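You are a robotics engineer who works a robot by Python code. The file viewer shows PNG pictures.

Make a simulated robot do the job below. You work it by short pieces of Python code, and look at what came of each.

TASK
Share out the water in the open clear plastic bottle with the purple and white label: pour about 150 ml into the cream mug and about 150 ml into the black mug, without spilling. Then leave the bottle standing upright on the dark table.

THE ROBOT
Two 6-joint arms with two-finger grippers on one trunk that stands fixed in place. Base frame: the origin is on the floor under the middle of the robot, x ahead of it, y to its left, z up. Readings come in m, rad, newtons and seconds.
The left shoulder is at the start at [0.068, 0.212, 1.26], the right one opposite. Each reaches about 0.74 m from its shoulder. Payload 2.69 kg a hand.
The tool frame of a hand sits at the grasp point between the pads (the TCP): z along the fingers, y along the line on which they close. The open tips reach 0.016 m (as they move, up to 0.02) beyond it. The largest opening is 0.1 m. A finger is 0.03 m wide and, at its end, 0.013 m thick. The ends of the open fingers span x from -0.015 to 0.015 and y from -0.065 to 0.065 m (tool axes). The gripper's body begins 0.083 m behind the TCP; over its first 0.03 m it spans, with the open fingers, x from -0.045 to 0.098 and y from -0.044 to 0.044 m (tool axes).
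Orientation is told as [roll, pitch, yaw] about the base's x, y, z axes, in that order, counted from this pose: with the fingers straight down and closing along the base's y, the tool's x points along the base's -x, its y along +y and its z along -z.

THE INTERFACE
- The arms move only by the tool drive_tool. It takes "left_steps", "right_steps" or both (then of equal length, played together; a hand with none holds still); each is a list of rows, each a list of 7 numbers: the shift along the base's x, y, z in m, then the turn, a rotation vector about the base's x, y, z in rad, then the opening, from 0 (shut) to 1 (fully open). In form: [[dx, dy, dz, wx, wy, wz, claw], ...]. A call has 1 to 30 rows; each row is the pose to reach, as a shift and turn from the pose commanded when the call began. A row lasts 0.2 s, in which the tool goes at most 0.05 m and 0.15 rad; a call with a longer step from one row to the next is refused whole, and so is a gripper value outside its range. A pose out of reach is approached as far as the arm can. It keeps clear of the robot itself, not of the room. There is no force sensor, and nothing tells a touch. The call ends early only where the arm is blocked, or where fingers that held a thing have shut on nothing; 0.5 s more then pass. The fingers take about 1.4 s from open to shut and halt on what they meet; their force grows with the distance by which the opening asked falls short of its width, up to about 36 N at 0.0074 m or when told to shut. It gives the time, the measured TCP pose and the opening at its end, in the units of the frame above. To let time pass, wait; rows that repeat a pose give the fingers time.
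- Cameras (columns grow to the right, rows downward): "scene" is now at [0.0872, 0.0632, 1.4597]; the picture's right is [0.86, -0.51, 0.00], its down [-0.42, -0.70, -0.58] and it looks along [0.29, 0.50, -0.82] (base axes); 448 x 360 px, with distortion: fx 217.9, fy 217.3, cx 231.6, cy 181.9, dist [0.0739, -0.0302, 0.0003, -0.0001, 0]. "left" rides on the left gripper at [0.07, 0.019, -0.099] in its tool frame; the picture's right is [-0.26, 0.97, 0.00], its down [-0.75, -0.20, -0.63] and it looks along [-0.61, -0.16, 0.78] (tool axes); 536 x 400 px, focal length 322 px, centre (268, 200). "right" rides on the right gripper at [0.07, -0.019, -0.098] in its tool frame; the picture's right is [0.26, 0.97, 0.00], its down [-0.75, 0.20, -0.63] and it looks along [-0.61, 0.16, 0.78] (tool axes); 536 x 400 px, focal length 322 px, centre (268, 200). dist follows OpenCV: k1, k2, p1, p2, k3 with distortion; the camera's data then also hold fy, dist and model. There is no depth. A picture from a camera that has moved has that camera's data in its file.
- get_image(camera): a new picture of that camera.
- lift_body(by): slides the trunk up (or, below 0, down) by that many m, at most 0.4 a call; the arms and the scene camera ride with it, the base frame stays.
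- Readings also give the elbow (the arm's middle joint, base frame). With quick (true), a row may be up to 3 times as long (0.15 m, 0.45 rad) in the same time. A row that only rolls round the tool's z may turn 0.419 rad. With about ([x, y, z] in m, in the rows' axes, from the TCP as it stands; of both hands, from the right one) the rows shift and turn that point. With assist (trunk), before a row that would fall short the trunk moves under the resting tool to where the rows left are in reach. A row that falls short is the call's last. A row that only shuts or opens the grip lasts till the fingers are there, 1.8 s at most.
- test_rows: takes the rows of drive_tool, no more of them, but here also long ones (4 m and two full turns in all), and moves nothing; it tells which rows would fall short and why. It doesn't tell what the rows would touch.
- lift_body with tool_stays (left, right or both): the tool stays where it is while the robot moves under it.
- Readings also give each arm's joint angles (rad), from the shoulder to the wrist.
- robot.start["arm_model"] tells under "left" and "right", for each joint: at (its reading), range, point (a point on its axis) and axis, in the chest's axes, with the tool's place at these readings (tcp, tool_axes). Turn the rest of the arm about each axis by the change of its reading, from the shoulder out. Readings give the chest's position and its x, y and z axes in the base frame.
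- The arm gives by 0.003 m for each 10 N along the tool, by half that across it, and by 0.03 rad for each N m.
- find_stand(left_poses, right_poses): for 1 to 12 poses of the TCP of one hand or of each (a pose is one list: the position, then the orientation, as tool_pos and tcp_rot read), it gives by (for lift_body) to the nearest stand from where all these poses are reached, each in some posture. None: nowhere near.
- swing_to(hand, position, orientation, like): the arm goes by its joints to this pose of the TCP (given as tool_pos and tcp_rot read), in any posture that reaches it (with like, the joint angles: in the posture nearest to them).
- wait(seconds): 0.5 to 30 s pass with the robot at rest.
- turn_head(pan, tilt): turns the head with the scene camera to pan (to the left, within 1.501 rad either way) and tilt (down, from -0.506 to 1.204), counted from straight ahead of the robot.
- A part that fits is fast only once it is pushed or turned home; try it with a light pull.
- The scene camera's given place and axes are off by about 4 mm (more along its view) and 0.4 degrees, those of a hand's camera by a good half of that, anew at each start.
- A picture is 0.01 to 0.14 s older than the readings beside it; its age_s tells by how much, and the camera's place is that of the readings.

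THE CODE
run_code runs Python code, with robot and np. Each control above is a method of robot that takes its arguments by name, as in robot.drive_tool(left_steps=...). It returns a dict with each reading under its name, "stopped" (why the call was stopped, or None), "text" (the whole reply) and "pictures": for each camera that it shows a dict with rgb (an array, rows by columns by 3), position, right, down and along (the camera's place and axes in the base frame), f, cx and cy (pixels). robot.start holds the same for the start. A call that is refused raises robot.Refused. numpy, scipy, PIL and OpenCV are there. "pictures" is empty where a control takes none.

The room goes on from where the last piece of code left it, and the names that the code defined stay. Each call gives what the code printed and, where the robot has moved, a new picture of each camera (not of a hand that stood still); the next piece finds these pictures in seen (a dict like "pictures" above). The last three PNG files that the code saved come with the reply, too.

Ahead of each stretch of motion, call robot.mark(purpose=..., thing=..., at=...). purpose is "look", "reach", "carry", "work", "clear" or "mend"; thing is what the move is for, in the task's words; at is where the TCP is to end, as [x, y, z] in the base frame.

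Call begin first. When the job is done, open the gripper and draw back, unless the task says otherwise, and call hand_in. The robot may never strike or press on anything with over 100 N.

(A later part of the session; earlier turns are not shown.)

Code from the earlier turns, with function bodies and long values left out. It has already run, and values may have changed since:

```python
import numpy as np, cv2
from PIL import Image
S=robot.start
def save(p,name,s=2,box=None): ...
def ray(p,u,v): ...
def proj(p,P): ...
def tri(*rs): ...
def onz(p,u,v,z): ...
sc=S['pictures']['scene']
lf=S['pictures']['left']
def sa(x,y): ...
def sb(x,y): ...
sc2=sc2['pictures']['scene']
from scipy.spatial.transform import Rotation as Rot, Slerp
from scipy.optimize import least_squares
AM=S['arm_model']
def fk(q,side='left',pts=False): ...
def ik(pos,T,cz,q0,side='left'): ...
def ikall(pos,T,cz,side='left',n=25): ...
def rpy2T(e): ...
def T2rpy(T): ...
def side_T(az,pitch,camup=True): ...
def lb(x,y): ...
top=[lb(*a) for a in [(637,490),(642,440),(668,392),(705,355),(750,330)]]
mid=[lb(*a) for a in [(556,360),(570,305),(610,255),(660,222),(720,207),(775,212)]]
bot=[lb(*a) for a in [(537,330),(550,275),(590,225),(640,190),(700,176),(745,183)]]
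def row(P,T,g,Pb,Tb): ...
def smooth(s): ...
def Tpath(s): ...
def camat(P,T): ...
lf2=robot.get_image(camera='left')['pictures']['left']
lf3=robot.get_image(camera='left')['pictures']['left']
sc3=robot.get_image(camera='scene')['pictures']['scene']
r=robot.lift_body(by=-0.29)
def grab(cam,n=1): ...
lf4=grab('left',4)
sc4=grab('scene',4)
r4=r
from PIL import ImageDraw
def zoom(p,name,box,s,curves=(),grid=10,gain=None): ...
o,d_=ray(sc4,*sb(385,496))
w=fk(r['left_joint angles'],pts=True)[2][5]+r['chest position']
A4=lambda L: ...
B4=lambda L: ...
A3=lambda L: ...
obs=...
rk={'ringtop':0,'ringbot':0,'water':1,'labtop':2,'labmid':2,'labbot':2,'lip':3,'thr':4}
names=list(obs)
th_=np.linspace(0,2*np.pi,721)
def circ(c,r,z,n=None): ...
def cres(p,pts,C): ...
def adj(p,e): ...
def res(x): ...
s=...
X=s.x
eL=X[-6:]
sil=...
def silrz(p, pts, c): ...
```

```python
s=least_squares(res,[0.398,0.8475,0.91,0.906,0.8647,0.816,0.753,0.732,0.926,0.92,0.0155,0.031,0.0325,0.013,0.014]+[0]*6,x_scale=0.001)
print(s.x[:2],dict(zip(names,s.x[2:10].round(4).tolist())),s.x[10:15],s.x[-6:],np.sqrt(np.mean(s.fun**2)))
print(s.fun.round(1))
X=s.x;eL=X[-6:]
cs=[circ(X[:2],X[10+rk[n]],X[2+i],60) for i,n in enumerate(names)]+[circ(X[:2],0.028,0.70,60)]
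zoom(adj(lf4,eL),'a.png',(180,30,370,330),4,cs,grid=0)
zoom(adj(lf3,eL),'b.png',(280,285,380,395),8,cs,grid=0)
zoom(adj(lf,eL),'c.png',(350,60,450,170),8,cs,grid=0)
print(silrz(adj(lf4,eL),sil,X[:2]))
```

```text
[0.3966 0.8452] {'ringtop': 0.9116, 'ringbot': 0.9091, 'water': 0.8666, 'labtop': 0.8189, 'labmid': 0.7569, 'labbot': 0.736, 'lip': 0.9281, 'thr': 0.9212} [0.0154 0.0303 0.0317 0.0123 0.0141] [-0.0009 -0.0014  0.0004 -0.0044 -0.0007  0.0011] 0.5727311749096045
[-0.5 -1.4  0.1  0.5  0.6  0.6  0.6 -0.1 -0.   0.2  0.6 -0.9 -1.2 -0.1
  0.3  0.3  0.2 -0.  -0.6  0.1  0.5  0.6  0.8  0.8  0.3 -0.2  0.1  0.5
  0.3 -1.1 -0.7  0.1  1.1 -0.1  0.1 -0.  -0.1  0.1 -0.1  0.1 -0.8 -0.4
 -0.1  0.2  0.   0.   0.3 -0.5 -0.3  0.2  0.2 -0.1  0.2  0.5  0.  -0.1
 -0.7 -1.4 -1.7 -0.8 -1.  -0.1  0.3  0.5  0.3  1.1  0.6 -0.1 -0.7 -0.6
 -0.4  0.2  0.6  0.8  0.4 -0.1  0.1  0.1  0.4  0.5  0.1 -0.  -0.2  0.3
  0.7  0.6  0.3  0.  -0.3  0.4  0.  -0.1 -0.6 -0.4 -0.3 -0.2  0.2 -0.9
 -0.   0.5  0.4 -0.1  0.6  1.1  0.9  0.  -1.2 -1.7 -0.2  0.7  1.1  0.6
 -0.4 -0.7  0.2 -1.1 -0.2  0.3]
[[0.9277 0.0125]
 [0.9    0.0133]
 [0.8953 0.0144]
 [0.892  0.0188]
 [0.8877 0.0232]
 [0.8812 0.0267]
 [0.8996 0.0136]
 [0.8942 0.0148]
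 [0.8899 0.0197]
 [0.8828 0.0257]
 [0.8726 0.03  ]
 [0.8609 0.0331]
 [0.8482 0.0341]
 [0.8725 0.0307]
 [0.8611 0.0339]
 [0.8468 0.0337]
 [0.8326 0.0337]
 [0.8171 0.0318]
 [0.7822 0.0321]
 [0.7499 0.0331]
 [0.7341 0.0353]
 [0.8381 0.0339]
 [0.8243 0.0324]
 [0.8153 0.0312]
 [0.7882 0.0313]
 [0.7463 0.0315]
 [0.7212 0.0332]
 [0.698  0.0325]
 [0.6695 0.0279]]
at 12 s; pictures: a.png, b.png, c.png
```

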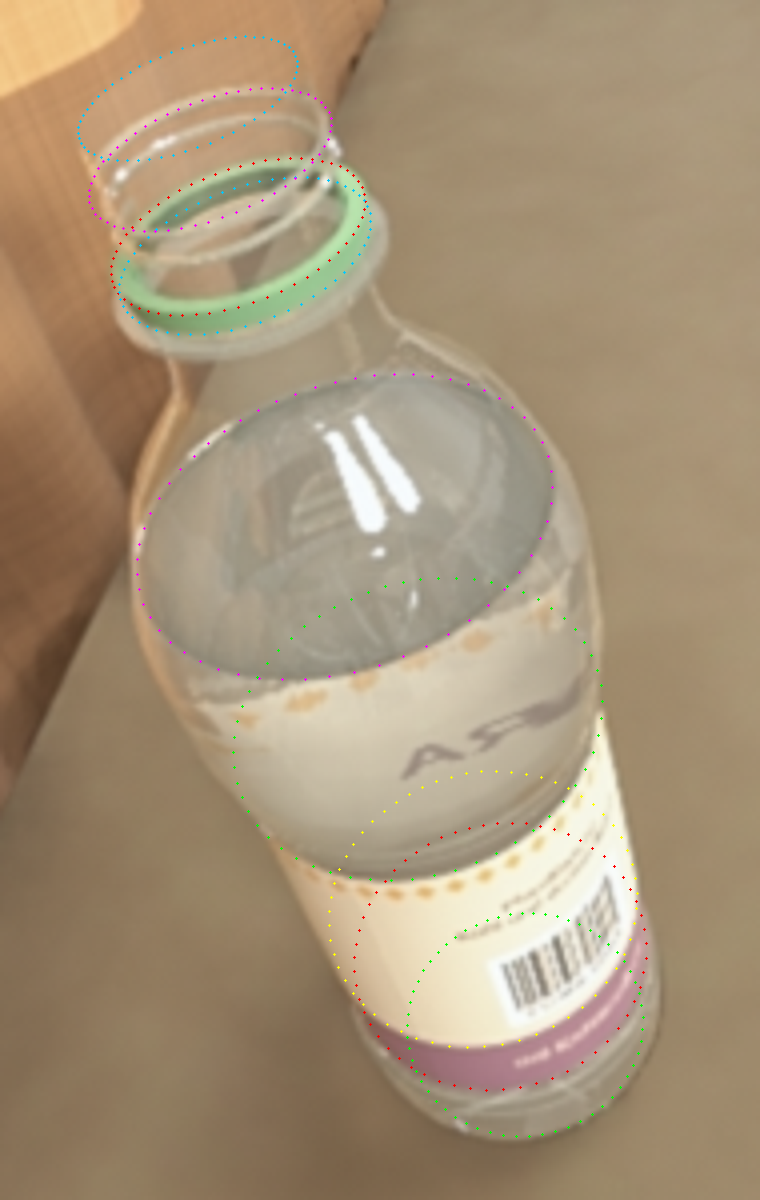

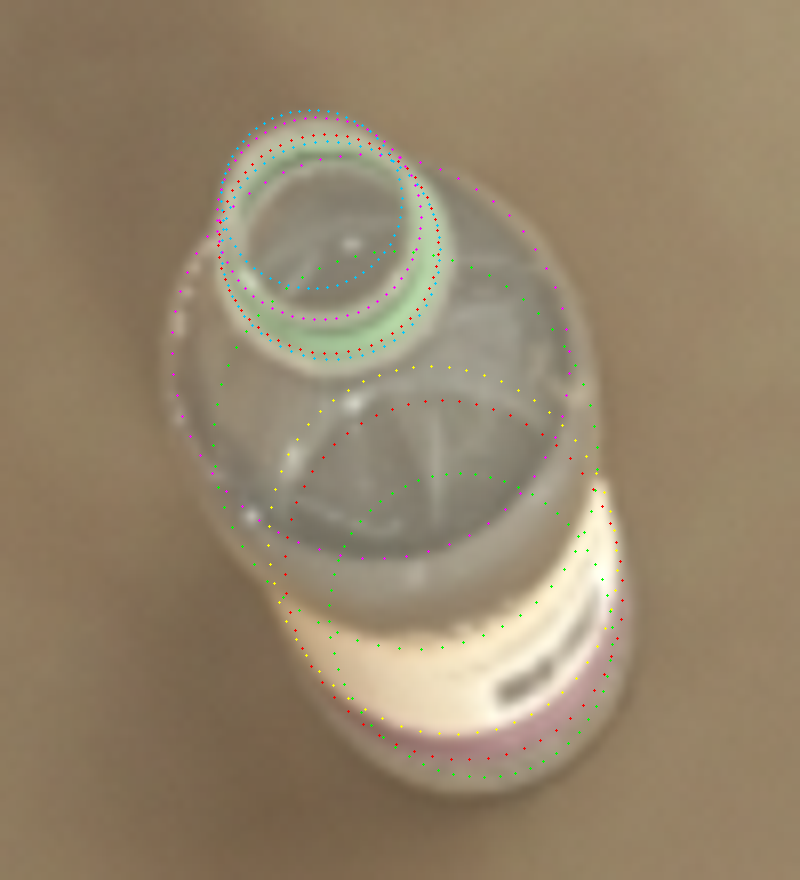

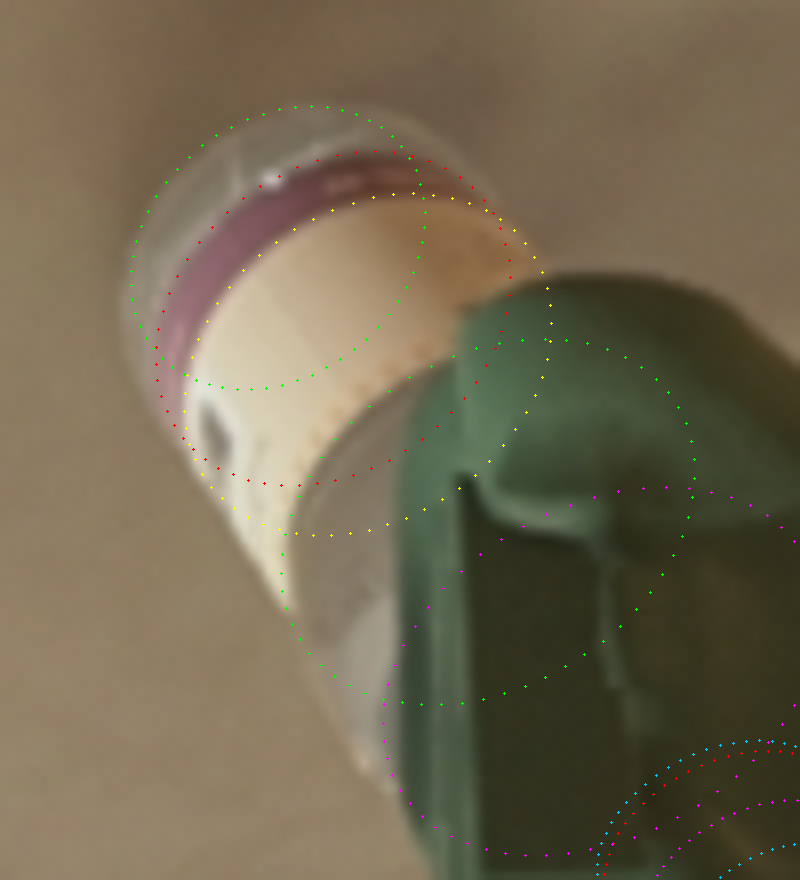

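```python
def tiles(items,name,s=10,cols=3,half=25,curves=None):
    ims=[]
    for k,(p,cx,cy,h) in enumerate(items):
        zoom(p,'t.png',(cx-h,cy-h,min(cx+h,p['rgb'].shape[1]),cy+h),500/(2*h),curves=curves[k] if curves else (),grid=0);ims.append(Image.open('t.png').copy())
    W=Image.new('RGB',(500*cols,500*((len(ims)+cols-1)//cols)))
    for i,im in enumerate(ims): W.paste(im,(500*(i%cols),500*(i//cols)))
    import os;os.remove('t.png');W.save(name)
cream_t=[(lf,324,220,40),(lf2,485,130,50),(sc,257,129,20),(sc2,45,216,25),(sc3,222,227,20),(sc4,219,176,20)]
black_t=[(lf,80,255,35),(lf2,288,288,35),(sc,322,207,20),(sc2,168,223,20),(sc3,301,306,25),(sc4,318,244,25)]
tiles(cream_t,'a.png');tiles(black_t,'b.png')
```

```text
at 12 s; pictures: a.png, b.png
```

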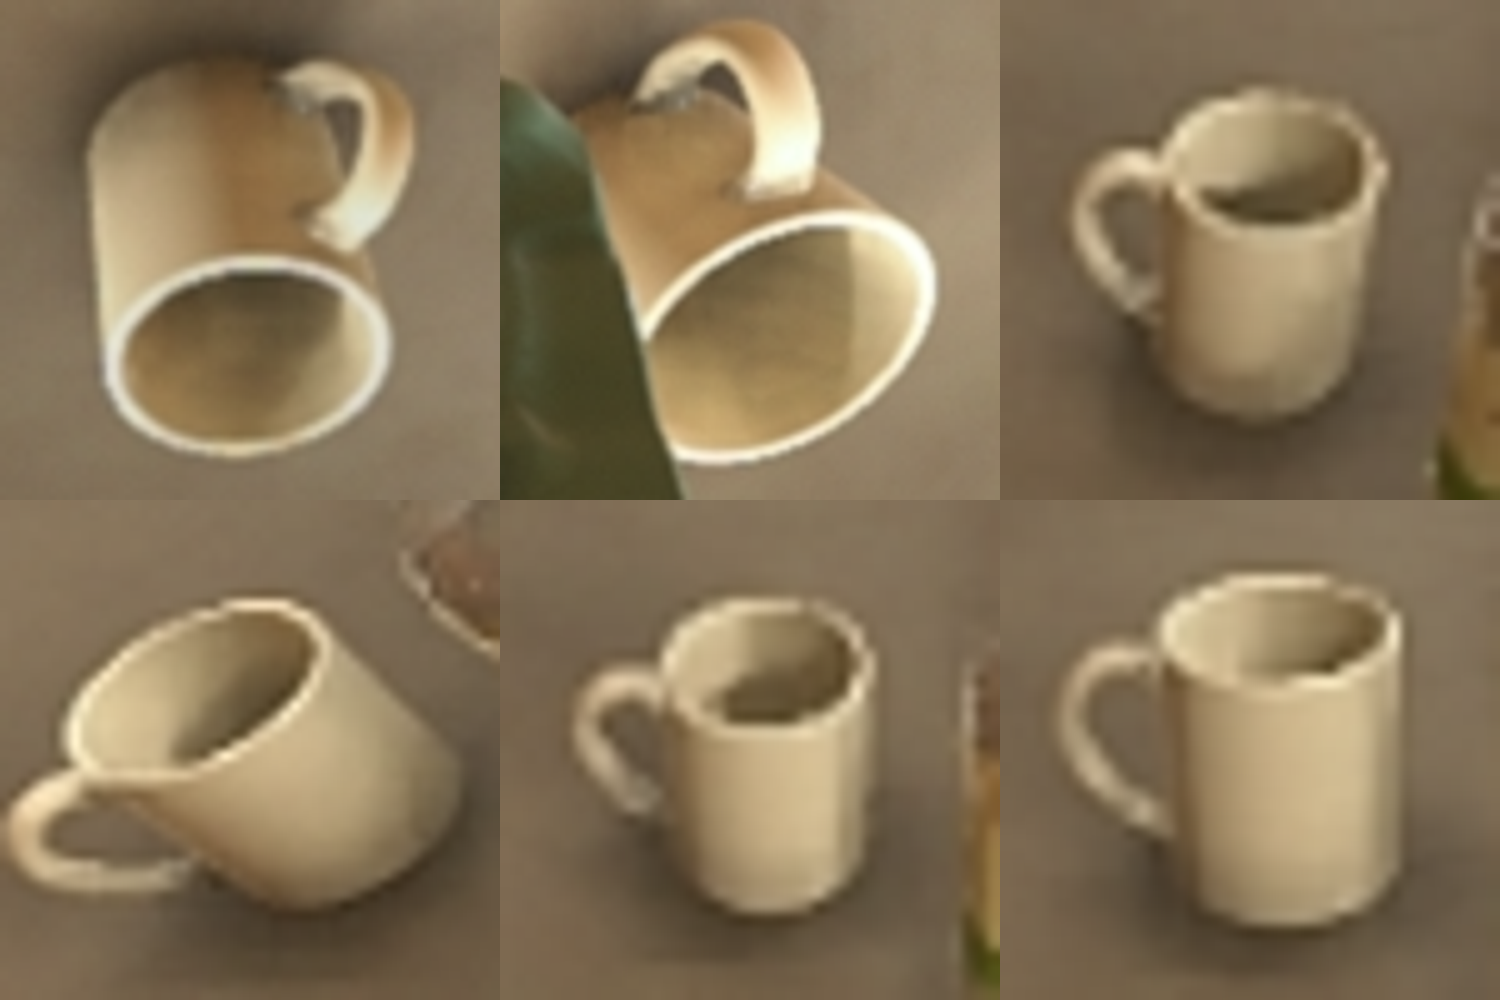

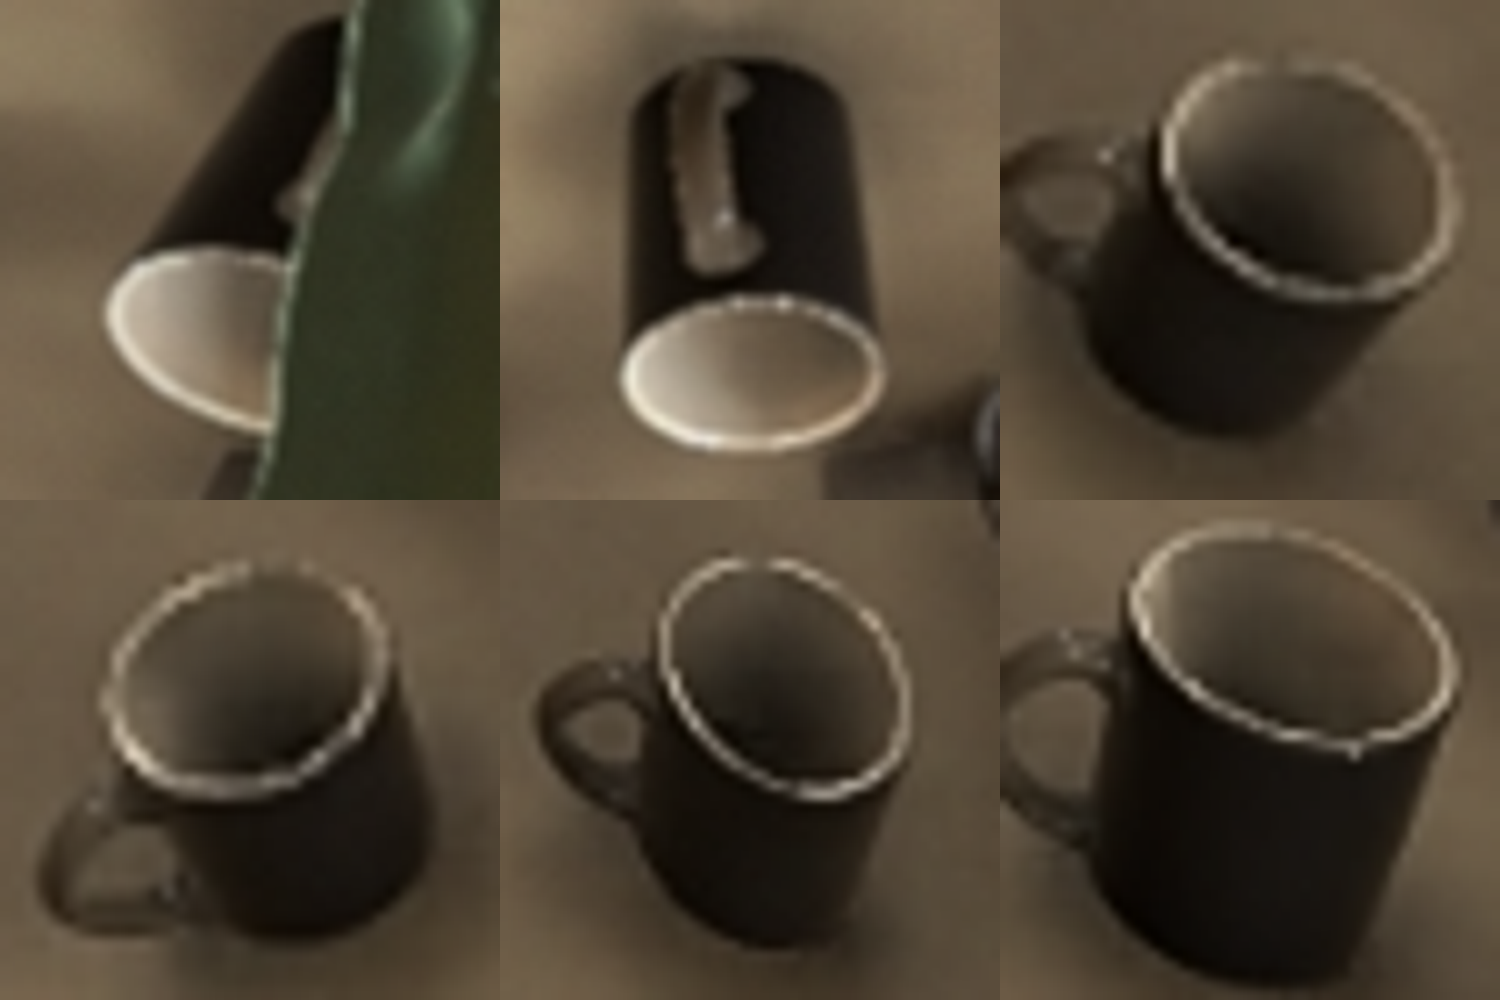

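```python
def TT(items,L):
    out={}
    for x,y in L:
        k=int(x//500)+3*int(y//500);p,cx,cy,h=items[k]
        out.setdefault(k,[]).append((cx-h+(x%500)*2*h/500,cy-h+(y%500)*2*h/500))
    return [(items[k][0],v) for k,v in out.items()]
mobs={
'crim':TT(cream_t,[(113,370),(160,290),(260,262),(350,285),(384,345),(335,420),(235,450),(145,425),
 (650,330),(730,250),(840,217),(910,238),(927,290),(880,380),(800,440),(720,458),
 (1172,165),(1210,112),(1280,97),(1350,122),(1373,168),(1335,218),(1270,230),(1200,210),
 (72,735),(130,655),(210,612),(270,604),(322,645),(280,720),(190,770),(110,775),
 (668,670),(705,620),(770,603),(840,622),(868,670),(830,720),(765,733),(695,715),
 (1163,635),(1210,593),(1285,580),(1360,595),(1394,632),(1350,673),(1280,684),(1200,670)]),
'cbase':TT(cream_t,[(100,125),(150,75),(210,57),(1180,388),(1255,418),(1325,392),(260,895),(320,908),(400,872),(450,820),(705,893),(770,916),(840,893),(1210,910),(1285,928),(1365,908)]),
'brim':TT(black_t,[(114,315),(140,268),(210,250),(270,260),(150,372),(240,422),
 (628,378),(680,320),(765,301),(845,322),(879,375),(830,428),(750,445),(665,427),
 (1167,150),(1200,82),(1320,66),(1410,115),(1453,210),(1410,282),(1330,295),(1220,250),
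 (110,705),(160,610),(230,570),(345,590),(383,655),(340,745),(240,788),(145,770),
 (663,640),(700,575),(790,565),(870,615),(907,705),(880,780),(815,797),(710,740),
 (1135,600),(1175,545),(1250,527),(1380,575),(1452,670),(1410,735),(1320,742),(1200,695)]),
'bbase':TT(black_t,[(290,45),(330,18),(760,57),(820,78),(645,92),(1120,380),(1220,438),(1310,415),(240,930),(300,940),(390,895),(680,905),(780,950),(830,935),(1150,950),(1260,990),(1330,982)])}
pobs={'cap':[(sc,sa(305,518)),(lf,sb(621,257)),(sc2,(200/6,160+765/6)),(lf2,(312,84.5)),(sc3,(150+230/6,190+478/6)),(sc4,sb(448,536))],
 'red':[(sc,sa(635,255)),(lf,sb(631,809)),(sc2,(355/6,160+122/6)),(sc3,(150+583/6,190+114/6)),(sc4,sb(624,357))]}
def res2(x):
    o=list(res(x[:21]));eL=x[15:21];eS=x[21:27];m=x[27:]
    A=lambda p:adj(p,eS if 'dist' in p else eL)
    zt=m[8]
    for n,C in (('crim',circ(m[0:2],m[2],m[3])),('cbase',circ(m[0:2],m[2]+0.001,zt+0.003)),('brim',circ(m[4:6],m[6],m[7])),('bbase',circ(m[4:6],m[6]+0.001,zt+0.003))):
        for p,pts in mobs[n]: o+=list(np.array(cres(A(p),pts,C))*(1 if 'rim' in n else 0.5))
    for i,n in enumerate(pobs):
        for p,a in pobs[n]: o+=list(proj(A(p),m[9+3*i:12+3*i])[0]-a)
    return np.r_[o,eS[:3]/0.004,eS[3:]/0.007]
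x0=np.r_[X,0,0,0,0,-0.008,0,0.59,0.70,0.038,0.795,0.56,0.228,0.04,0.795,0.70,0.355,0.635,0.712,0.62,0.568,0.925]
# first the points only, for the scene camera's error
def res0(y):
    o=[]
    for i,n in enumerate(pobs):
        for p,a in pobs[n]: o+=list(proj(adj(p,y[:6] if 'dist' in p else eL),y[6+3*i:9+3*i])[0]-a)
    return np.r_[o,y[:3]/0.004,y[3:6]/0.007]
y=least_squares(res0,np.r_[np.zeros(6),x0[-6:]],x_scale=0.001).x;print(y)
x0[21:27]=y[:6];x0[-6:]=y[6:]
for n,k in (('crim',27),('brim',31)):
    c3=tri(*[ray(adj(p,y[:6] if 'dist' in p else eL),*np.mean(pts,0)) for p,pts in mobs[n] if len(pts)==8])[0];x0[k:k+2]=c3[:2];x0[k+3]=c3[2]
s=least_squares(res2,x0,x_scale=0.001);Y=s.x
sd=np.sqrt(np.diag(np.linalg.inv(s.jac.T@s.jac)))
print('bottle',Y[:15]);print('eL',Y[15:21],'eS',Y[21:27]);print('cream',Y[27:31],'black',Y[31:35],'table',Y[35],'cap',Y[36:39],'red',Y[39:42]);print(np.sqrt(np.mean(s.fun**2)),sd[[0,1,8,12,27,28,30,31,32,34,35]])
eL=Y[15:21];eS=Y[21:27]
```

```text
[-0.0035 -0.0006  0.0011  0.0018 -0.0096  0.0014  0.353   0.6364  0.7128
  0.6191  0.5714  0.9265]
bottle [0.3976 0.8459 0.9105 0.9079 0.8653 0.8175 0.7553 0.7344 0.927  0.9201
 0.0155 0.0304 0.0318 0.0123 0.0141]
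eL [-0.0002 -0.0014  0.0015 -0.0036 -0.0005  0.0012] eS [-0.0025 -0.0011  0.0019  0.0032 -0.012   0.0008]
cream [0.5962 0.7067 0.0382 0.7925] black [0.5583 0.2395 0.0378 0.7947] table 0.701167494418519 cap [0.3531 0.6371 0.7139] red [0.6188 0.5727 0.9267]
0.44894546370700705 [0.001  0.0009 0.0012 0.0005 0.0025 0.0007 0.0025 0.0015 0.0016 0.0019
 0.0029]
at 12 s; pictures: none, as the robot has not moved
```

```python
A=lambda p:adj(p,eS if 'dist' in p else eL)
BC=Y[:2].copy();CM=Y[27:29].copy();KM=Y[31:33].copy();OIL=Y[39:41].copy();ZT=0.700
def tp(items,x,y):
    (p,v),=TT(items,[(x,y)]);return ray(A(p),*v[0])
def azl(c,*rs):
    M=[];b=[]
    for o,d in rs: n=np.array([-d[1],d[0]]);n/=np.linalg.norm(n);M.append(n);b.append(n@o[:2])
    P=np.linalg.lstsq(np.array(M),np.array(b),rcond=None)[0];v=P-c
    return np.degrees(np.arctan2(v[1],v[0])),np.linalg.norm(v)
print('cream handle',azl(CM,tp(cream_t,395,125),tp(cream_t,775,60),tp(cream_t,1060,715),tp(cream_t,572,725)))
print('black handle',azl(KM,tp(black_t,700,170),tp(black_t,535,720),tp(black_t,40,880)))
o,d_=tp(cream_t,1130,645);print('handle top',o+d_*np.linalg.norm(CM+0.055*np.array([-0.94,0.34])-o[:2])/np.linalg.norm(d_[:2]))
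# profile from silhouette polygon
from matplotlib.path import Path
```

```text
cream handle (np.float64(136.2160889947718), np.float64(0.0757412820208592))
black handle (np.float64(133.94011801869945), np.float64(0.07468400952122209))
handle top [0.5481 0.7229 0.7969]
Traceback (most recent call last):
  File "code23", line 15, in <module>
    from matplotlib.path import Path
ModuleNotFoundError: No module named 'matplotlib'
at 12 s; pictures: none, as the robot has not moved
```

```python
Ls=np.array(A4([(66,228),(222,630),(232,690),(195,755),(165,830),(158,920)])+B4([(88,120),(110,240),(175,345),(230,440),(300,520),(400,700),(470,840),(490,910),(550,995),(640,1060),(750,1085)]))
Rs=np.array(A4([(465,125),(585,500),(620,560),(700,595),(800,660),(880,760),(940,870),(972,980)])+B4([(912,150),(912,250),(910,310),(940,470),(978,670),(1010,770),(1018,850),(1000,935),(940,1015),(860,1065),(750,1085)]))
poly=np.r_[Ls,Rs[::-1],[[230,20]]].astype(np.float32)
p4=A(lf4)
for z in np.arange(0.70,0.905,0.006):
    o=[]
    for sgn in (1,-1):
        for r_ in np.arange(0.008,0.04,0.0002):
            C=circ(BC,r_,z,120);C=C[sgn*((C[:,:2]-BC)@[-0.94,0.34])>0]
            if min(cv2.pointPolygonTest(poly,(float(a),float(b)),True) for a,b in proj(p4,C))<0: break
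        o.append(round(r_*1000,1))
    print(round(z-0.7,3),float(o[0]),float(o[1]))
G=np.r_[BC,0.798]
for cz in (0.97,0.94,0.92,0.90):
  for pit in (12,15):
    for az in (62,68):
        q,e=ik(G,side_T(np.radians(az),np.radians(pit)),cz,[0.4,1.2,0,0.6,0,-0.3,-2]);pts=fk(q,pts=True)[2]+[0,0,cz]
        print(cz,pit,az,q.round(2),round(e,4),pts[3].round(3),pts[5].round(3))
```

```text
0.0 28.6 28.6
0.006 30.8 31.0
0.012 33.0 33.0
0.018 34.4 33.2
0.024 35.0 32.8
0.03 34.8 32.4
0.036 34.0 32.0
0.042 33.6 31.8
0.048 33.2 31.6
0.054 33.0 31.6
0.06 32.8 31.6
0.066 32.6 31.6
0.072 32.4 31.6
0.078 32.4 31.6
0.084 32.2 31.4
0.09 32.2 31.4
0.096 32.2 31.4
0.102 32.0 31.4
0.108 32.0 31.4
0.114 32.0 31.4
0.12 32.2 31.8
0.126 32.8 32.6
0.132 33.6 33.2
0.138 33.8 34.0
0.144 33.8 34.2
0.15 34.0 34.0
0.156 34.0 33.2
0.162 32.6 31.8
0.168 30.4 30.0
0.174 27.8 27.4
0.18 24.4 23.4
0.186 19.2 18.4
0.192 15.0 15.0
0.198 13.6 13.8
0.204 13.2 13.6
0.97 12 62 [ 0.41  1.26  0.    0.3  -2.5   0.08  0.47] 0.0045 [0.169 0.478 0.909] [0.304 0.664 0.84 ]
0.97 12 68 [ 0.57  1.17  0.    0.03 -1.88 -0.07 -0.27] 0.0011 [0.204 0.463 0.904] [0.322 0.659 0.841]
0.97 15 62 [ 0.47  1.1   0.    0.25 -0.55 -0.09 -1.56] 0.002 [0.194 0.457 0.874] [0.304 0.67  0.853]
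0.97 15 68 [ 0.59  1.13  0.    0.03 -1.31 -0.07 -0.85] 0.001 [0.211 0.457 0.896] [0.323 0.662 0.851]
0.94 12 62 [ 0.38  1.13  0.    0.45 -0.39 -0.2  -1.66] 0.0 [0.175 0.465 0.843] [0.303 0.669 0.841]
0.94 12 68 [ 0.45  1.1   0.    0.41 -0.47 -0.31 -1.61] 0.0 [0.19  0.459 0.843] [0.322 0.66  0.841]
0.94 15 62 [ 0.38  1.14  0.    0.55 -0.06 -0.31 -1.97] 0.0 [0.173 0.466 0.845] [0.305 0.671 0.851]
0.94 15 68 [ 0.46  1.11  0.    0.47 -0.23 -0.38 -1.85] 0.0 [0.191 0.46  0.846] [0.323 0.662 0.851]
0.92 12 62 [ 0.34  1.17  0.    0.59 -0.16 -0.31 -1.84] 0.0 [0.164 0.47  0.828] [0.303 0.669 0.841]
0.92 12 68 [ 0.42  1.14  0.    0.54 -0.29 -0.41 -1.77] 0.0 [0.181 0.464 0.827] [0.322 0.66  0.841]
0.92 15 62 [ 0.35  1.18  0.    0.64  0.04 -0.39 -2.04] 0.0 [0.165 0.472 0.833] [0.305 0.671 0.851]
0.92 15 68 [ 0.43  1.15  0.    0.58 -0.12 -0.47 -1.94] 0.0 [0.182 0.465 0.832] [0.323 0.662 0.851]
0.9 12 62 [ 0.32  1.21  0.    0.68 -0.04 -0.38 -1.93] 0.0 [0.158 0.475 0.816] [0.303 0.669 0.841]
0.9 12 68 [ 0.4   1.17  0.    0.62 -0.17 -0.47 -1.86] 0.0 [0.175 0.469 0.814] [0.322 0.66  0.841]
0.9 15 62 [ 0.34  1.22  0.    0.71  0.12 -0.45 -2.09] 0.0 [0.159 0.477 0.822] [0.305 0.671 0.851]
0.9 15 68 [ 0.42  1.19  0.    0.65 -0.03 -0.53 -2.  ] 0.0 [0.177 0.47  0.82 ] [0.323 0.662 0.851]
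at 12 s; pictures: none, as the robot has not moved
```

```python
PZ=np.array([0,6,12,18,28,34,118,126,134,152,156,162,168,174,180,186,192,197,205,227])/1e3
PR=np.array([24,30,32.7,33.6,33.6,31.7,31.7,32.7,33.6,33.7,33.3,32,30.1,27.5,23.8,18.7,14.8,13.2,12.6,12.4])/1e3
zz=np.arange(0.00025,0.227,0.0005);rin=np.interp(zz,PZ,PR)-0.0006
def Vup(h): return float((np.pi*rin**2*np.clip((h-zz)/0.0005+0.5,0,1)).sum()*0.0005*1e6)
def Vheld(th,head=0.0):
    t=np.radians(th);lev=0.227*np.cos(t)-rin[-1]*np.sin(t)+head
    x=np.clip((lev-zz*np.cos(t))/np.sin(t)/rin,-1,1)
    return float((rin**2*(np.pi/2+np.arcsin(x)+x*np.sqrt(1-x*x))).sum()*0.0005*1e6)
V0=Vup(0.1653);print('V0',V0,'full',Vup(0.23))
for th in list(range(50,76,5))+list(range(76,92)): print(th,[round(Vheld(th,h)) for h in (0,0.001,0.002,0.004)])
PIT=np.radians(13);GH=0.098
Tb0=side_T(0,PIT)   # tool axes in bottle frame (x: hand's heading, z: bottle axis)
def bottle_R(az,th,psi):
    # hand heading az; tilt by th towards azimuth az-90+psi
    dirn=np.radians(az-90+psi);ax=np.array([-np.sin(dirn),np.cos(dirn),0])
    return Rot.from_rotvec(ax*np.radians(th)).as_matrix()@Rot.from_euler('z',az,degrees=True).as_matrix()
GOFF=np.array([0,0,GH])
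def pose_lip(lip,dirn,th,psi):
    az=dirn+90-psi;R=bottle_R(az,th,psi);a=np.radians(-90+psi)
    lb_=np.array([0.012*np.cos(a),0.012*np.sin(a),0.227]);o=np.array(lip)-R@lb_
    return o+R@GOFF,R@Tb0,o,R
def dv(a): return np.array([np.cos(np.radians(a)),np.sin(np.radians(a))])
for cz in (0.92,):
  for dirn in (-5,-15,-25):
    for psi in (0,15,30):
      q=np.array([0.6,1.0,0,0.7,-0.5,-0.5,-1.8]);o=[]
      for th,h in ((30,0.93),(60,0.85),(83,0.815)):
        P,T,_,_=pose_lip(np.r_[CM-0.012*dv(dirn),h],dirn,th,psi)
        q,e=ik(P,T,cz,q);pts=fk(q,pts=True)[2]+[0,0,cz]
      print(cz,dirn,psi,q.round(2),round(e,4),'elb',pts[3].round(2),'wr',pts[5].round(3),'cam',(P+T@[0.098,0,-0.11]).round(3))
```

```text
V0 516.1687165027395 full 580.0513041509901
50 [574, 574, 575, 576]
55 [572, 573, 574, 575]
60 [565, 567, 569, 573]
65 [551, 554, 558, 564]
70 [528, 533, 537, 546]
75 [489, 496, 502, 515]
76 [478, 485, 492, 506]
77 [465, 473, 481, 496]
78 [449, 458, 467, 484]
79 [431, 441, 450, 469]
80 [409, 420, 430, 451]
81 [386, 397, 408, 430]
82 [361, 373, 384, 407]
83 [335, 347, 359, 382]
84 [308, 320, 332, 356]
85 [281, 293, 305, 330]
86 [254, 266, 278, 303]
87 [227, 239, 251, 275]
88 [200, 212, 224, 248]
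89 [174, 185, 197, 221]
90 [148, 159, 170, 194]
91 [123, 134, 145, 168]
0.92 -5 0 [ 0.79  0.79  0.    0.43 -0.97 -1.19 -2.89] 0.0 elb [0.28 0.39 0.81] wr [0.483 0.516 0.817] cam [0.567 0.624 0.826]
0.92 -5 15 [ 1.09  0.81  0.    0.03 -0.86 -1.07 -3.  ] 0.0155 elb [0.32 0.37 0.88] wr [0.497 0.532 0.866] cam [0.564 0.627 0.848]
0.92 -5 30 [ 1.12  0.82  0.    0.03 -0.73 -1.07 -3.  ] 0.0464 elb [0.32 0.37 0.89] wr [0.496 0.535 0.876] cam [0.562 0.636 0.868]
0.92 -15 0 [ 0.66  0.86  0.    0.59 -0.88 -1.02 -2.94] 0.0 elb [0.25 0.41 0.8 ] wr [0.452 0.539 0.817] cam [0.553 0.63  0.826]
0.92 -15 15 [ 1.04  0.87  0.    0.03 -0.87 -0.85 -3.  ] 0.0236 elb [0.31 0.39 0.88] wr [0.475 0.557 0.859] cam [0.551 0.634 0.848]
0.92 -15 30 [ 1.05  0.86  0.    0.03 -0.78 -0.85 -3.  ] 0.0585 elb [0.31 0.38 0.88] wr [0.474 0.558 0.86 ] cam [0.551 0.643 0.868]
0.92 -25 0 [ 0.59  0.92  0.    0.59 -0.84 -0.79 -2.92] 0.0 elb [0.23 0.42 0.8 ] wr [0.425 0.566 0.817] cam [0.54  0.639 0.826]
0.92 -25 15 [ 0.97  0.93  0.    0.03 -0.89 -0.59 -3.  ] 0.0256 elb [0.29 0.4  0.88] wr [0.447 0.585 0.853] cam [0.539 0.643 0.848]
0.92 -25 30 [-0.12  1.45  0.    1.5   0.31 -0.97 -3.  ] 0.0927 elb [0.08 0.5  0.88] wr [0.314 0.573 0.903] cam [0.54  0.651 0.868]
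at 12 s; pictures: none, as the robot has not moved
```

```python
def frames(q,side='left'):
    m=AM[side];R=np.eye(3);t=np.zeros(3);P=[];Ax=[]
    for i in range(7):
        a=np.array(m['axis'][i]);p=np.array(m['point'][i]);P.append(R@p+t);Ax.append(R@a)
        if np.linalg.norm(a)<0.5: continue
        Ri=Rot.from_rotvec(a/np.linalg.norm(a)*(q[i]-m['at'][i])).as_matrix();t=t+R@(p-Ri@p);R=R@Ri
    return np.array(P),np.array(Ax)
def ring(c,ax,r,n=30):
    a=np.cross(ax,[0.3,0.5,0.8]);a/=np.linalg.norm(a);b=np.cross(ax,a);t=np.linspace(0,2*np.pi,n)
    return c+r*(np.outer(np.cos(t),a)+np.outer(np.sin(t),b))
P_,Ax=frames(r4['left_joint angles']);w=P_[5]+r4['chest position'];print(Ax[5])
zoom(A(sc4),'a.png',(80,115,200,235),8,[np.array([w+Ax[5]*t for t in np.arange(-0.12,0.121,0.02)]),ring(w-0.09*Ax[5]*np.sign(Ax[5][2]),Ax[5],0.035),ring(w+0.04*Ax[5]*np.sign(Ax[5][2]),Ax[5],0.035)],grid=0)
P_,Ax=frames(S['right_joint angles'],'right');w=P_[5]+S['chest position'];print(Ax[5])
zoom(A(sc2),'b.png',(270,85,390,205),8,[np.array([w+Ax[5]*t for t in np.arange(-0.12,0.121,0.02)]),ring(w-0.09*Ax[5],Ax[5],0.035),ring(w+0.04*Ax[5],Ax[5],0.035)],grid=0)
```

```text
[-0.1793 -0.1034 -0.9784]
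[ 0.236  -0.9718 -0.0004]
at 12 s; pictures: a.png, b.png
```

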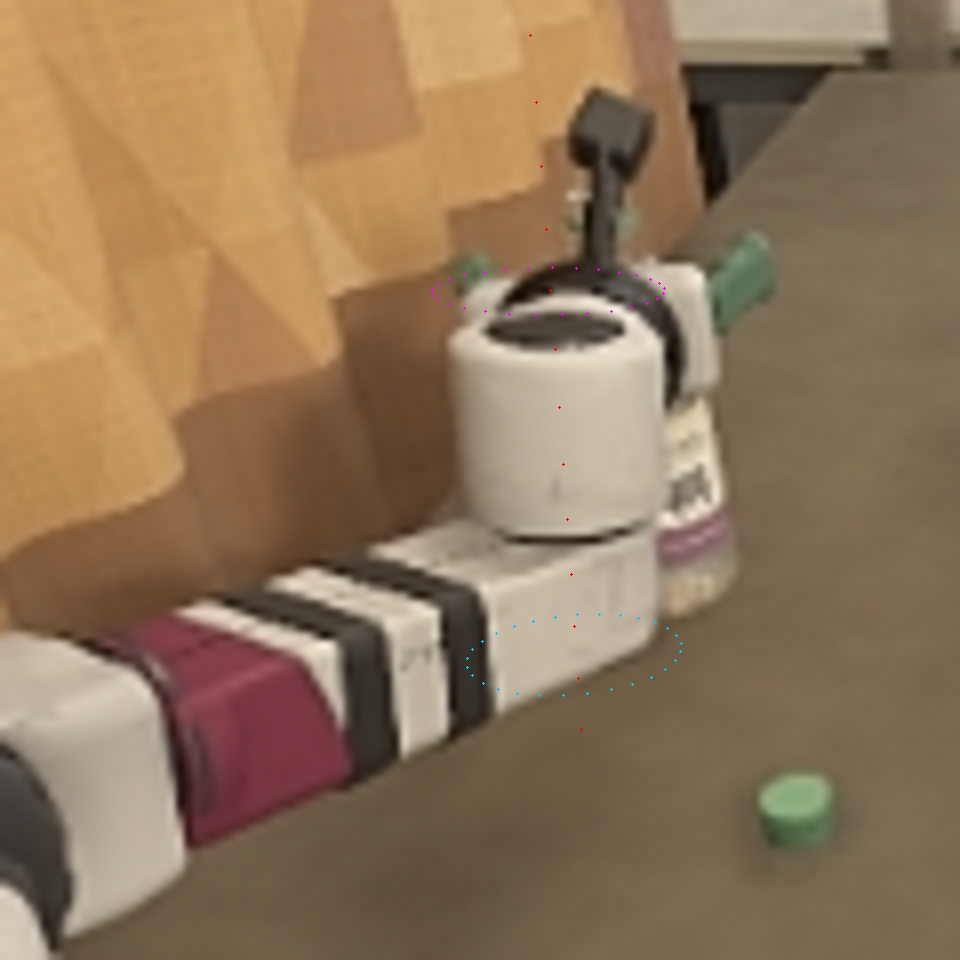

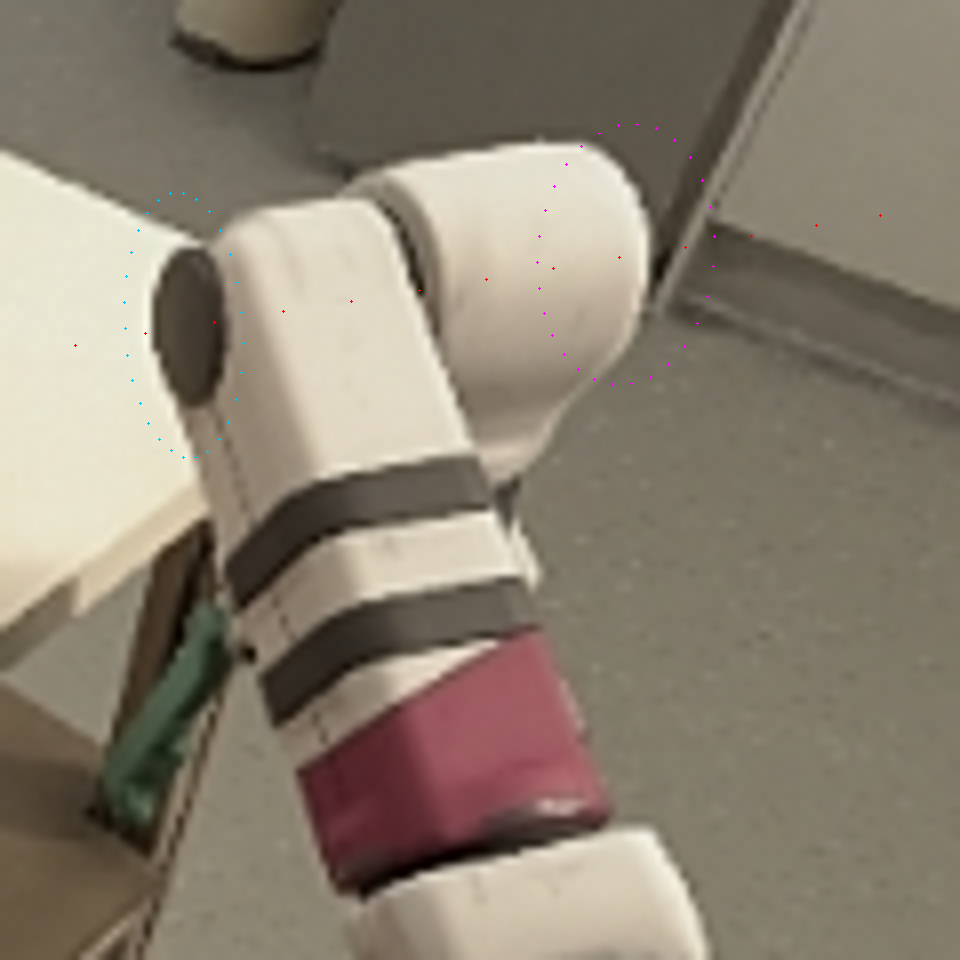

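```python
def lowz(q,cz):
    P_,Ax=frames(q);P_=P_+[0,0,cz]
    return ring(P_[5]+0.088*Ax[5],Ax[5],0.03)[:,2].min(),P_[3][2]-0.065
for pit in (5,10):
 Tb0=side_T(0,np.radians(pit))
 for cz in (0.92,0.97,1.02):
  for dirn in (-10,-20):
    for psi in (0,6,12):
      q=np.array([0.6,0.9,0,0.7,-0.8,-0.9,-2.7])
      P,T,_,_=pose_lip(np.r_[CM-0.012*dv(dirn),0.818],dirn,84,psi)
      q,e=ik(P,T,cz,q)
      if e<1e-3: print(pit,cz,dirn,psi,q.round(2),np.round(lowz(q,cz),3),'cam',(P+T@[0.098,0,-0.11]).round(3))
 for cz in (1.05,1.15,1.25):
  for dirn in (-10,-75):
    for psi in (0,10,20):
      q=np.array([0.3,0.2,0,1.5,-1.2,-0.9,-2.5])
      P,T,_,_=pose_lip(np.r_[KM-0.012*dv(dirn),0.818],dirn,90,psi)
      q,e=ik(P,T,cz,q)
      if e<1e-3: print('K',pit,cz,dirn,psi,q.round(2),np.round(lowz(q,cz),3),'wr',(P-0.205*T[:,2]).round(3))
 for cz in (0.92,0.90,0.88):
  for az in (66,72):
    q,e=ik(G,side_T(np.radians(az),np.radians(pit)),cz,[0.4,1.2,0,0.6,0,-0.3,-2]);print('G',pit,cz,az,q.round(2),round(e,4),np.round(lowz(q,cz),3))
```

```text
5 0.92 -20 0 [ 0.47  0.94  0.    0.8  -0.75 -0.84 -2.99] [0.729 0.724] cam [0.529 0.624 0.828]
5 0.97 -10 0 [ 0.55  0.81  0.    0.62 -0.95 -1.   -2.84] [0.726 0.758] cam [0.544 0.613 0.828]
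5 0.97 -10 6 [ 0.54  0.82  0.    0.73 -0.76 -1.03 -3.  ] [0.748 0.76 ] cam [0.543 0.614 0.838]
5 0.97 -20 0 [ 0.48  0.88  0.    0.62 -0.95 -0.76 -2.77] [0.726 0.762] cam [0.529 0.624 0.828]
5 0.97 -20 6 [ 0.47  0.9   0.    0.73 -0.71 -0.79 -2.99] [0.749 0.764] cam [0.528 0.625 0.838]
5 1.02 -10 0 [ 0.62  0.75  0.    0.3  -1.17 -0.9  -2.55] [0.727 0.811] cam [0.544 0.613 0.828]
5 1.02 -10 6 [ 0.57  0.77  0.    0.5  -0.93 -0.92 -2.79] [0.747 0.804] cam [0.543 0.614 0.838]
5 1.02 -10 12 [ 0.55  0.79  0.    0.62 -0.72 -0.96 -2.98] [0.768 0.804] cam [0.542 0.616 0.849]
5 1.02 -20 0 [ 0.56  0.83  0.    0.29 -1.3  -0.67 -2.39] [0.73  0.815] cam [0.529 0.624 0.828]
5 1.02 -20 6 [ 0.51  0.84  0.    0.47 -0.97 -0.67 -2.71] [0.747 0.808] cam [0.528 0.625 0.838]
5 1.02 -20 12 [ 0.49  0.85  0.    0.6  -0.69 -0.71 -2.98] [0.768 0.808] cam [0.527 0.627 0.849]
K 5 1.15 -10 0 [ 0.35 -0.27  0.    0.81 -1.75 -1.76 -2.72] [0.737 0.832] wr [0.402 0.06  0.83 ]
K 5 1.15 -10 10 [ 0.31 -0.31  0.    1.   -1.65 -1.69 -2.88] [0.773 0.831] wr [0.402 0.063 0.865]
K 5 1.15 -75 0 [-0.    0.36  0.    1.28 -2.02 -0.36 -2.28] [0.75  0.816] wr [0.329 0.306 0.83 ]
K 5 1.25 -10 10 [ 0.6  -0.24  0.    0.1  -1.39 -1.68 -2.22] [0.79  0.965] wr [0.402 0.063 0.865]
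K 5 1.25 -10 20 [ 0.4  -0.26  0.    0.61 -1.39 -1.6  -2.57] [0.813 0.937] wr [0.404 0.072 0.9  ]
K 5 1.25 -75 0 [ 0.16  0.33  0.    0.72 -2.59 -0.65 -1.68] [0.791 0.921] wr [0.329 0.306 0.83 ]
K 5 1.25 -75 10 [ 0.09  0.34  0.    0.94 -2.33 -0.36 -1.96] [0.806 0.917] wr [0.332 0.306 0.865]
K 5 1.25 -75 20 [ 0.06  0.28  0.    1.05 -1.64 -0.22 -2.7 ] [0.81  0.911] wr [0.341 0.309 0.9  ]
G 5 0.92 66 [ 0.39  1.16  0.    0.36 -1.04 -0.22 -1.  ] 0.0 [0.726 0.764]
G 5 0.92 72 [ 0.48  1.11  0.    0.32 -0.93 -0.34 -1.18] 0.0 [0.723 0.763]
G 5 0.9 66 [ 0.36  1.17  0.    0.49 -0.69 -0.3  -1.34] 0.0 [0.723 0.744]
G 5 0.9 72 [ 0.46  1.13  0.    0.44 -0.69 -0.41 -1.4 ] 0.0 [0.724 0.744]
G 5 0.88 66 [ 0.35  1.19  0.    0.59 -0.48 -0.36 -1.53] 0.0 [0.725 0.729]
G 5 0.88 72 [ 0.44  1.15  0.    0.54 -0.54 -0.47 -1.55] 0.0 [0.725 0.729]
10 0.92 -10 0 [ 0.65  0.84  0.    0.65 -0.87 -1.11 -2.99] [0.731 0.731] cam [0.554 0.621 0.829]
10 0.92 -20 0 [ 0.56  0.91  0.    0.7  -0.8  -0.9  -2.99] [0.731 0.73 ] cam [0.54  0.63  0.829]
10 0.97 -10 0 [ 0.66  0.79  0.    0.45 -1.01 -1.03 -2.79] [0.728 0.773] cam [0.554 0.621 0.829]
10 0.97 -10 6 [ 0.64  0.8   0.    0.58 -0.82 -1.07 -2.97] [0.75  0.772] cam [0.553 0.622 0.838]
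10 0.97 -20 0 [ 0.57  0.85  0.    0.5  -0.99 -0.81 -2.75] [0.727 0.771] cam [0.54  0.63  0.829]
10 0.97 -20 6 [ 0.56  0.87  0.    0.62 -0.76 -0.85 -2.98] [0.75  0.771] cam [0.539 0.631 0.838]
10 1.02 -10 6 [ 0.71  0.75  0.    0.25 -1.02 -0.93 -2.7 ] [0.748 0.827] cam [0.553 0.622 0.838]
10 1.02 -10 12 [ 0.67  0.77  0.    0.42 -0.8  -0.97 -2.92] [0.769 0.821] cam [0.553 0.624 0.847]
10 1.02 -20 6 [ 0.62  0.82  0.    0.31 -1.04 -0.71 -2.67] [0.748 0.822] cam [0.539 0.631 0.838]
10 1.02 -20 12 [ 0.59  0.83  0.    0.46 -0.76 -0.75 -2.95] [0.769 0.819] cam [0.539 0.633 0.847]
K 10 1.15 -10 0 [ 0.44 -0.25  0.    0.68 -1.65 -1.87 -2.67] [0.738 0.841] wr [0.419 0.059 0.83 ]
K 10 1.15 -10 10 [ 0.39 -0.29  0.    0.9  -1.57 -1.8  -2.84] [0.772 0.838] wr [0.42  0.062 0.865]
K 10 1.15 -10 20 [ 0.37 -0.31  0.    1.07 -1.46 -1.77 -2.99] [0.806 0.837] wr [0.422 0.071 0.899]
K 10 1.15 -75 0 [ 0.02  0.29  0.    1.27 -1.9  -0.44 -2.45] [0.743 0.81 ] wr [0.336 0.289 0.83 ]
K 10 1.25 -10 20 [ 0.51 -0.24  0.    0.45 -1.28 -1.68 -2.49] [0.815 0.951] wr [0.422 0.071 0.899]
K 10 1.25 -75 0 [ 0.18  0.29  0.    0.68 -2.46 -0.7  -1.81] [0.78  0.919] wr [0.336 0.289 0.83 ]
K 10 1.25 -75 10 [ 0.1   0.28  0.    0.91 -2.16 -0.44 -2.16] [0.794 0.913] wr [0.339 0.29  0.865]
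K 10 1.25 -75 20 [ 0.08  0.22  0.    1.04 -1.54 -0.33 -2.85] [0.807 0.908] wr [0.348 0.292 0.899]
G 10 0.92 66 [ 0.39  1.14  0.    0.52 -0.41 -0.33 -1.63] 0.0 [0.742 0.76 ]
G 10 0.92 72 [ 0.48  1.11  0.    0.44 -0.51 -0.42 -1.6 ] 0.0 [0.742 0.763]
G 10 0.9 66 [ 0.37  1.18  0.    0.61 -0.25 -0.4  -1.77] 0.0 [0.741 0.747]
G 10 0.9 72 [ 0.46  1.14  0.    0.54 -0.37 -0.49 -1.72] 0.0 [0.741 0.748]
G 10 0.88 66 [ 0.36  1.21  0.    0.68 -0.15 -0.46 -1.86] 0.0 [0.741 0.735]
G 10 0.88 72 [ 0.46  1.17  0.    0.61 -0.27 -0.55 -1.81] 0.0 [0.741 0.735]
at 12 s; pictures: none, as the robot has not moved
```

```python
G=np.r_[BC,0.796];Tg=side_T(np.radians(66),np.radians(10))
robot.mark(purpose="reach",thing="the open bottle with the purple and white label",at=[float(x) for x in G])
r=robot.lift_body(by=-0.05)
lf5=grab('left',4)
def cur(r): return np.array(r['left_tool_pos']),rpy2T(r['left_tcp_rot'])
Pb,Tb=cur(r);print(Pb)
sl=Slerp([0,1],Rot.from_matrix([Tb,Tg]))
f=np.r_[dv(66),0];D=G-Pb;Df=f*(D@f);Dr=D-Df
rows=[row(Pb+Dr*smooth(min(1,s/0.75))+Df*smooth(s)**1.3,sl(smooth(min(1,s/0.75))).as_matrix(),1,Pb,Tb) for s in np.linspace(0,1,11)[1:]]
t=robot.test_rows(left_steps=rows)['text'];print(t)
if t.startswith('every'):
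    r=robot.drive_tool(left_steps=rows);print(r['text'])
    lf6=grab('left',4);r6=r
    cs=[circ(BC,Y[10+rk[n]],Y[2+i],90) for i,n in enumerate(names)]
    zoom(A(lf6),'a.png',(0,0,536,400),2.2,cs,grid=0)
    zoom(A(lf5),'b.png',(120,0,420,400),3,cs,grid=0)
```

```text
[0.3799 0.7919 0.8481]
every row is in reach
clock: 15.7
left_tool_pos: [0.398, 0.8444, 0.7954]
left_tcp_rot: [0.011, 1.396, -1.986]
left_finger_gap: 0.0999
left_joint angles: [0.368, 1.143, 0.0, 0.525, -0.407, -0.321, -1.621]
left_elbow: [0.1733, 0.4684, 0.8265]
right_tool_pos: [0.5329, -0.3415, 0.6044]
right_tcp_rot: [0.001, -0.001, 0.001]
right_finger_gap: 0.1
right_joint angles: [0.754, 0.391, 0.0, 1.18, 0.391, -1.929, 0.077]
right_elbow: [0.2983, -0.2914, 0.7516]
left joints allow a turn about the tool's z of: [1.396, -4.538]
trunk travel left (down, up): [-0.478, 0.462]
chest position: [-0.0003, 0.0003, 0.9206]
chest axes: [[1.0, 0.0, -0.0002], [0.0, 1.0, -0.0002], [0.0002, 0.0002, 1.0]]
head pan, tilt: [0.85, 0.55]
at 16 s; pictures: scene, right, left, a.png, b.png
```

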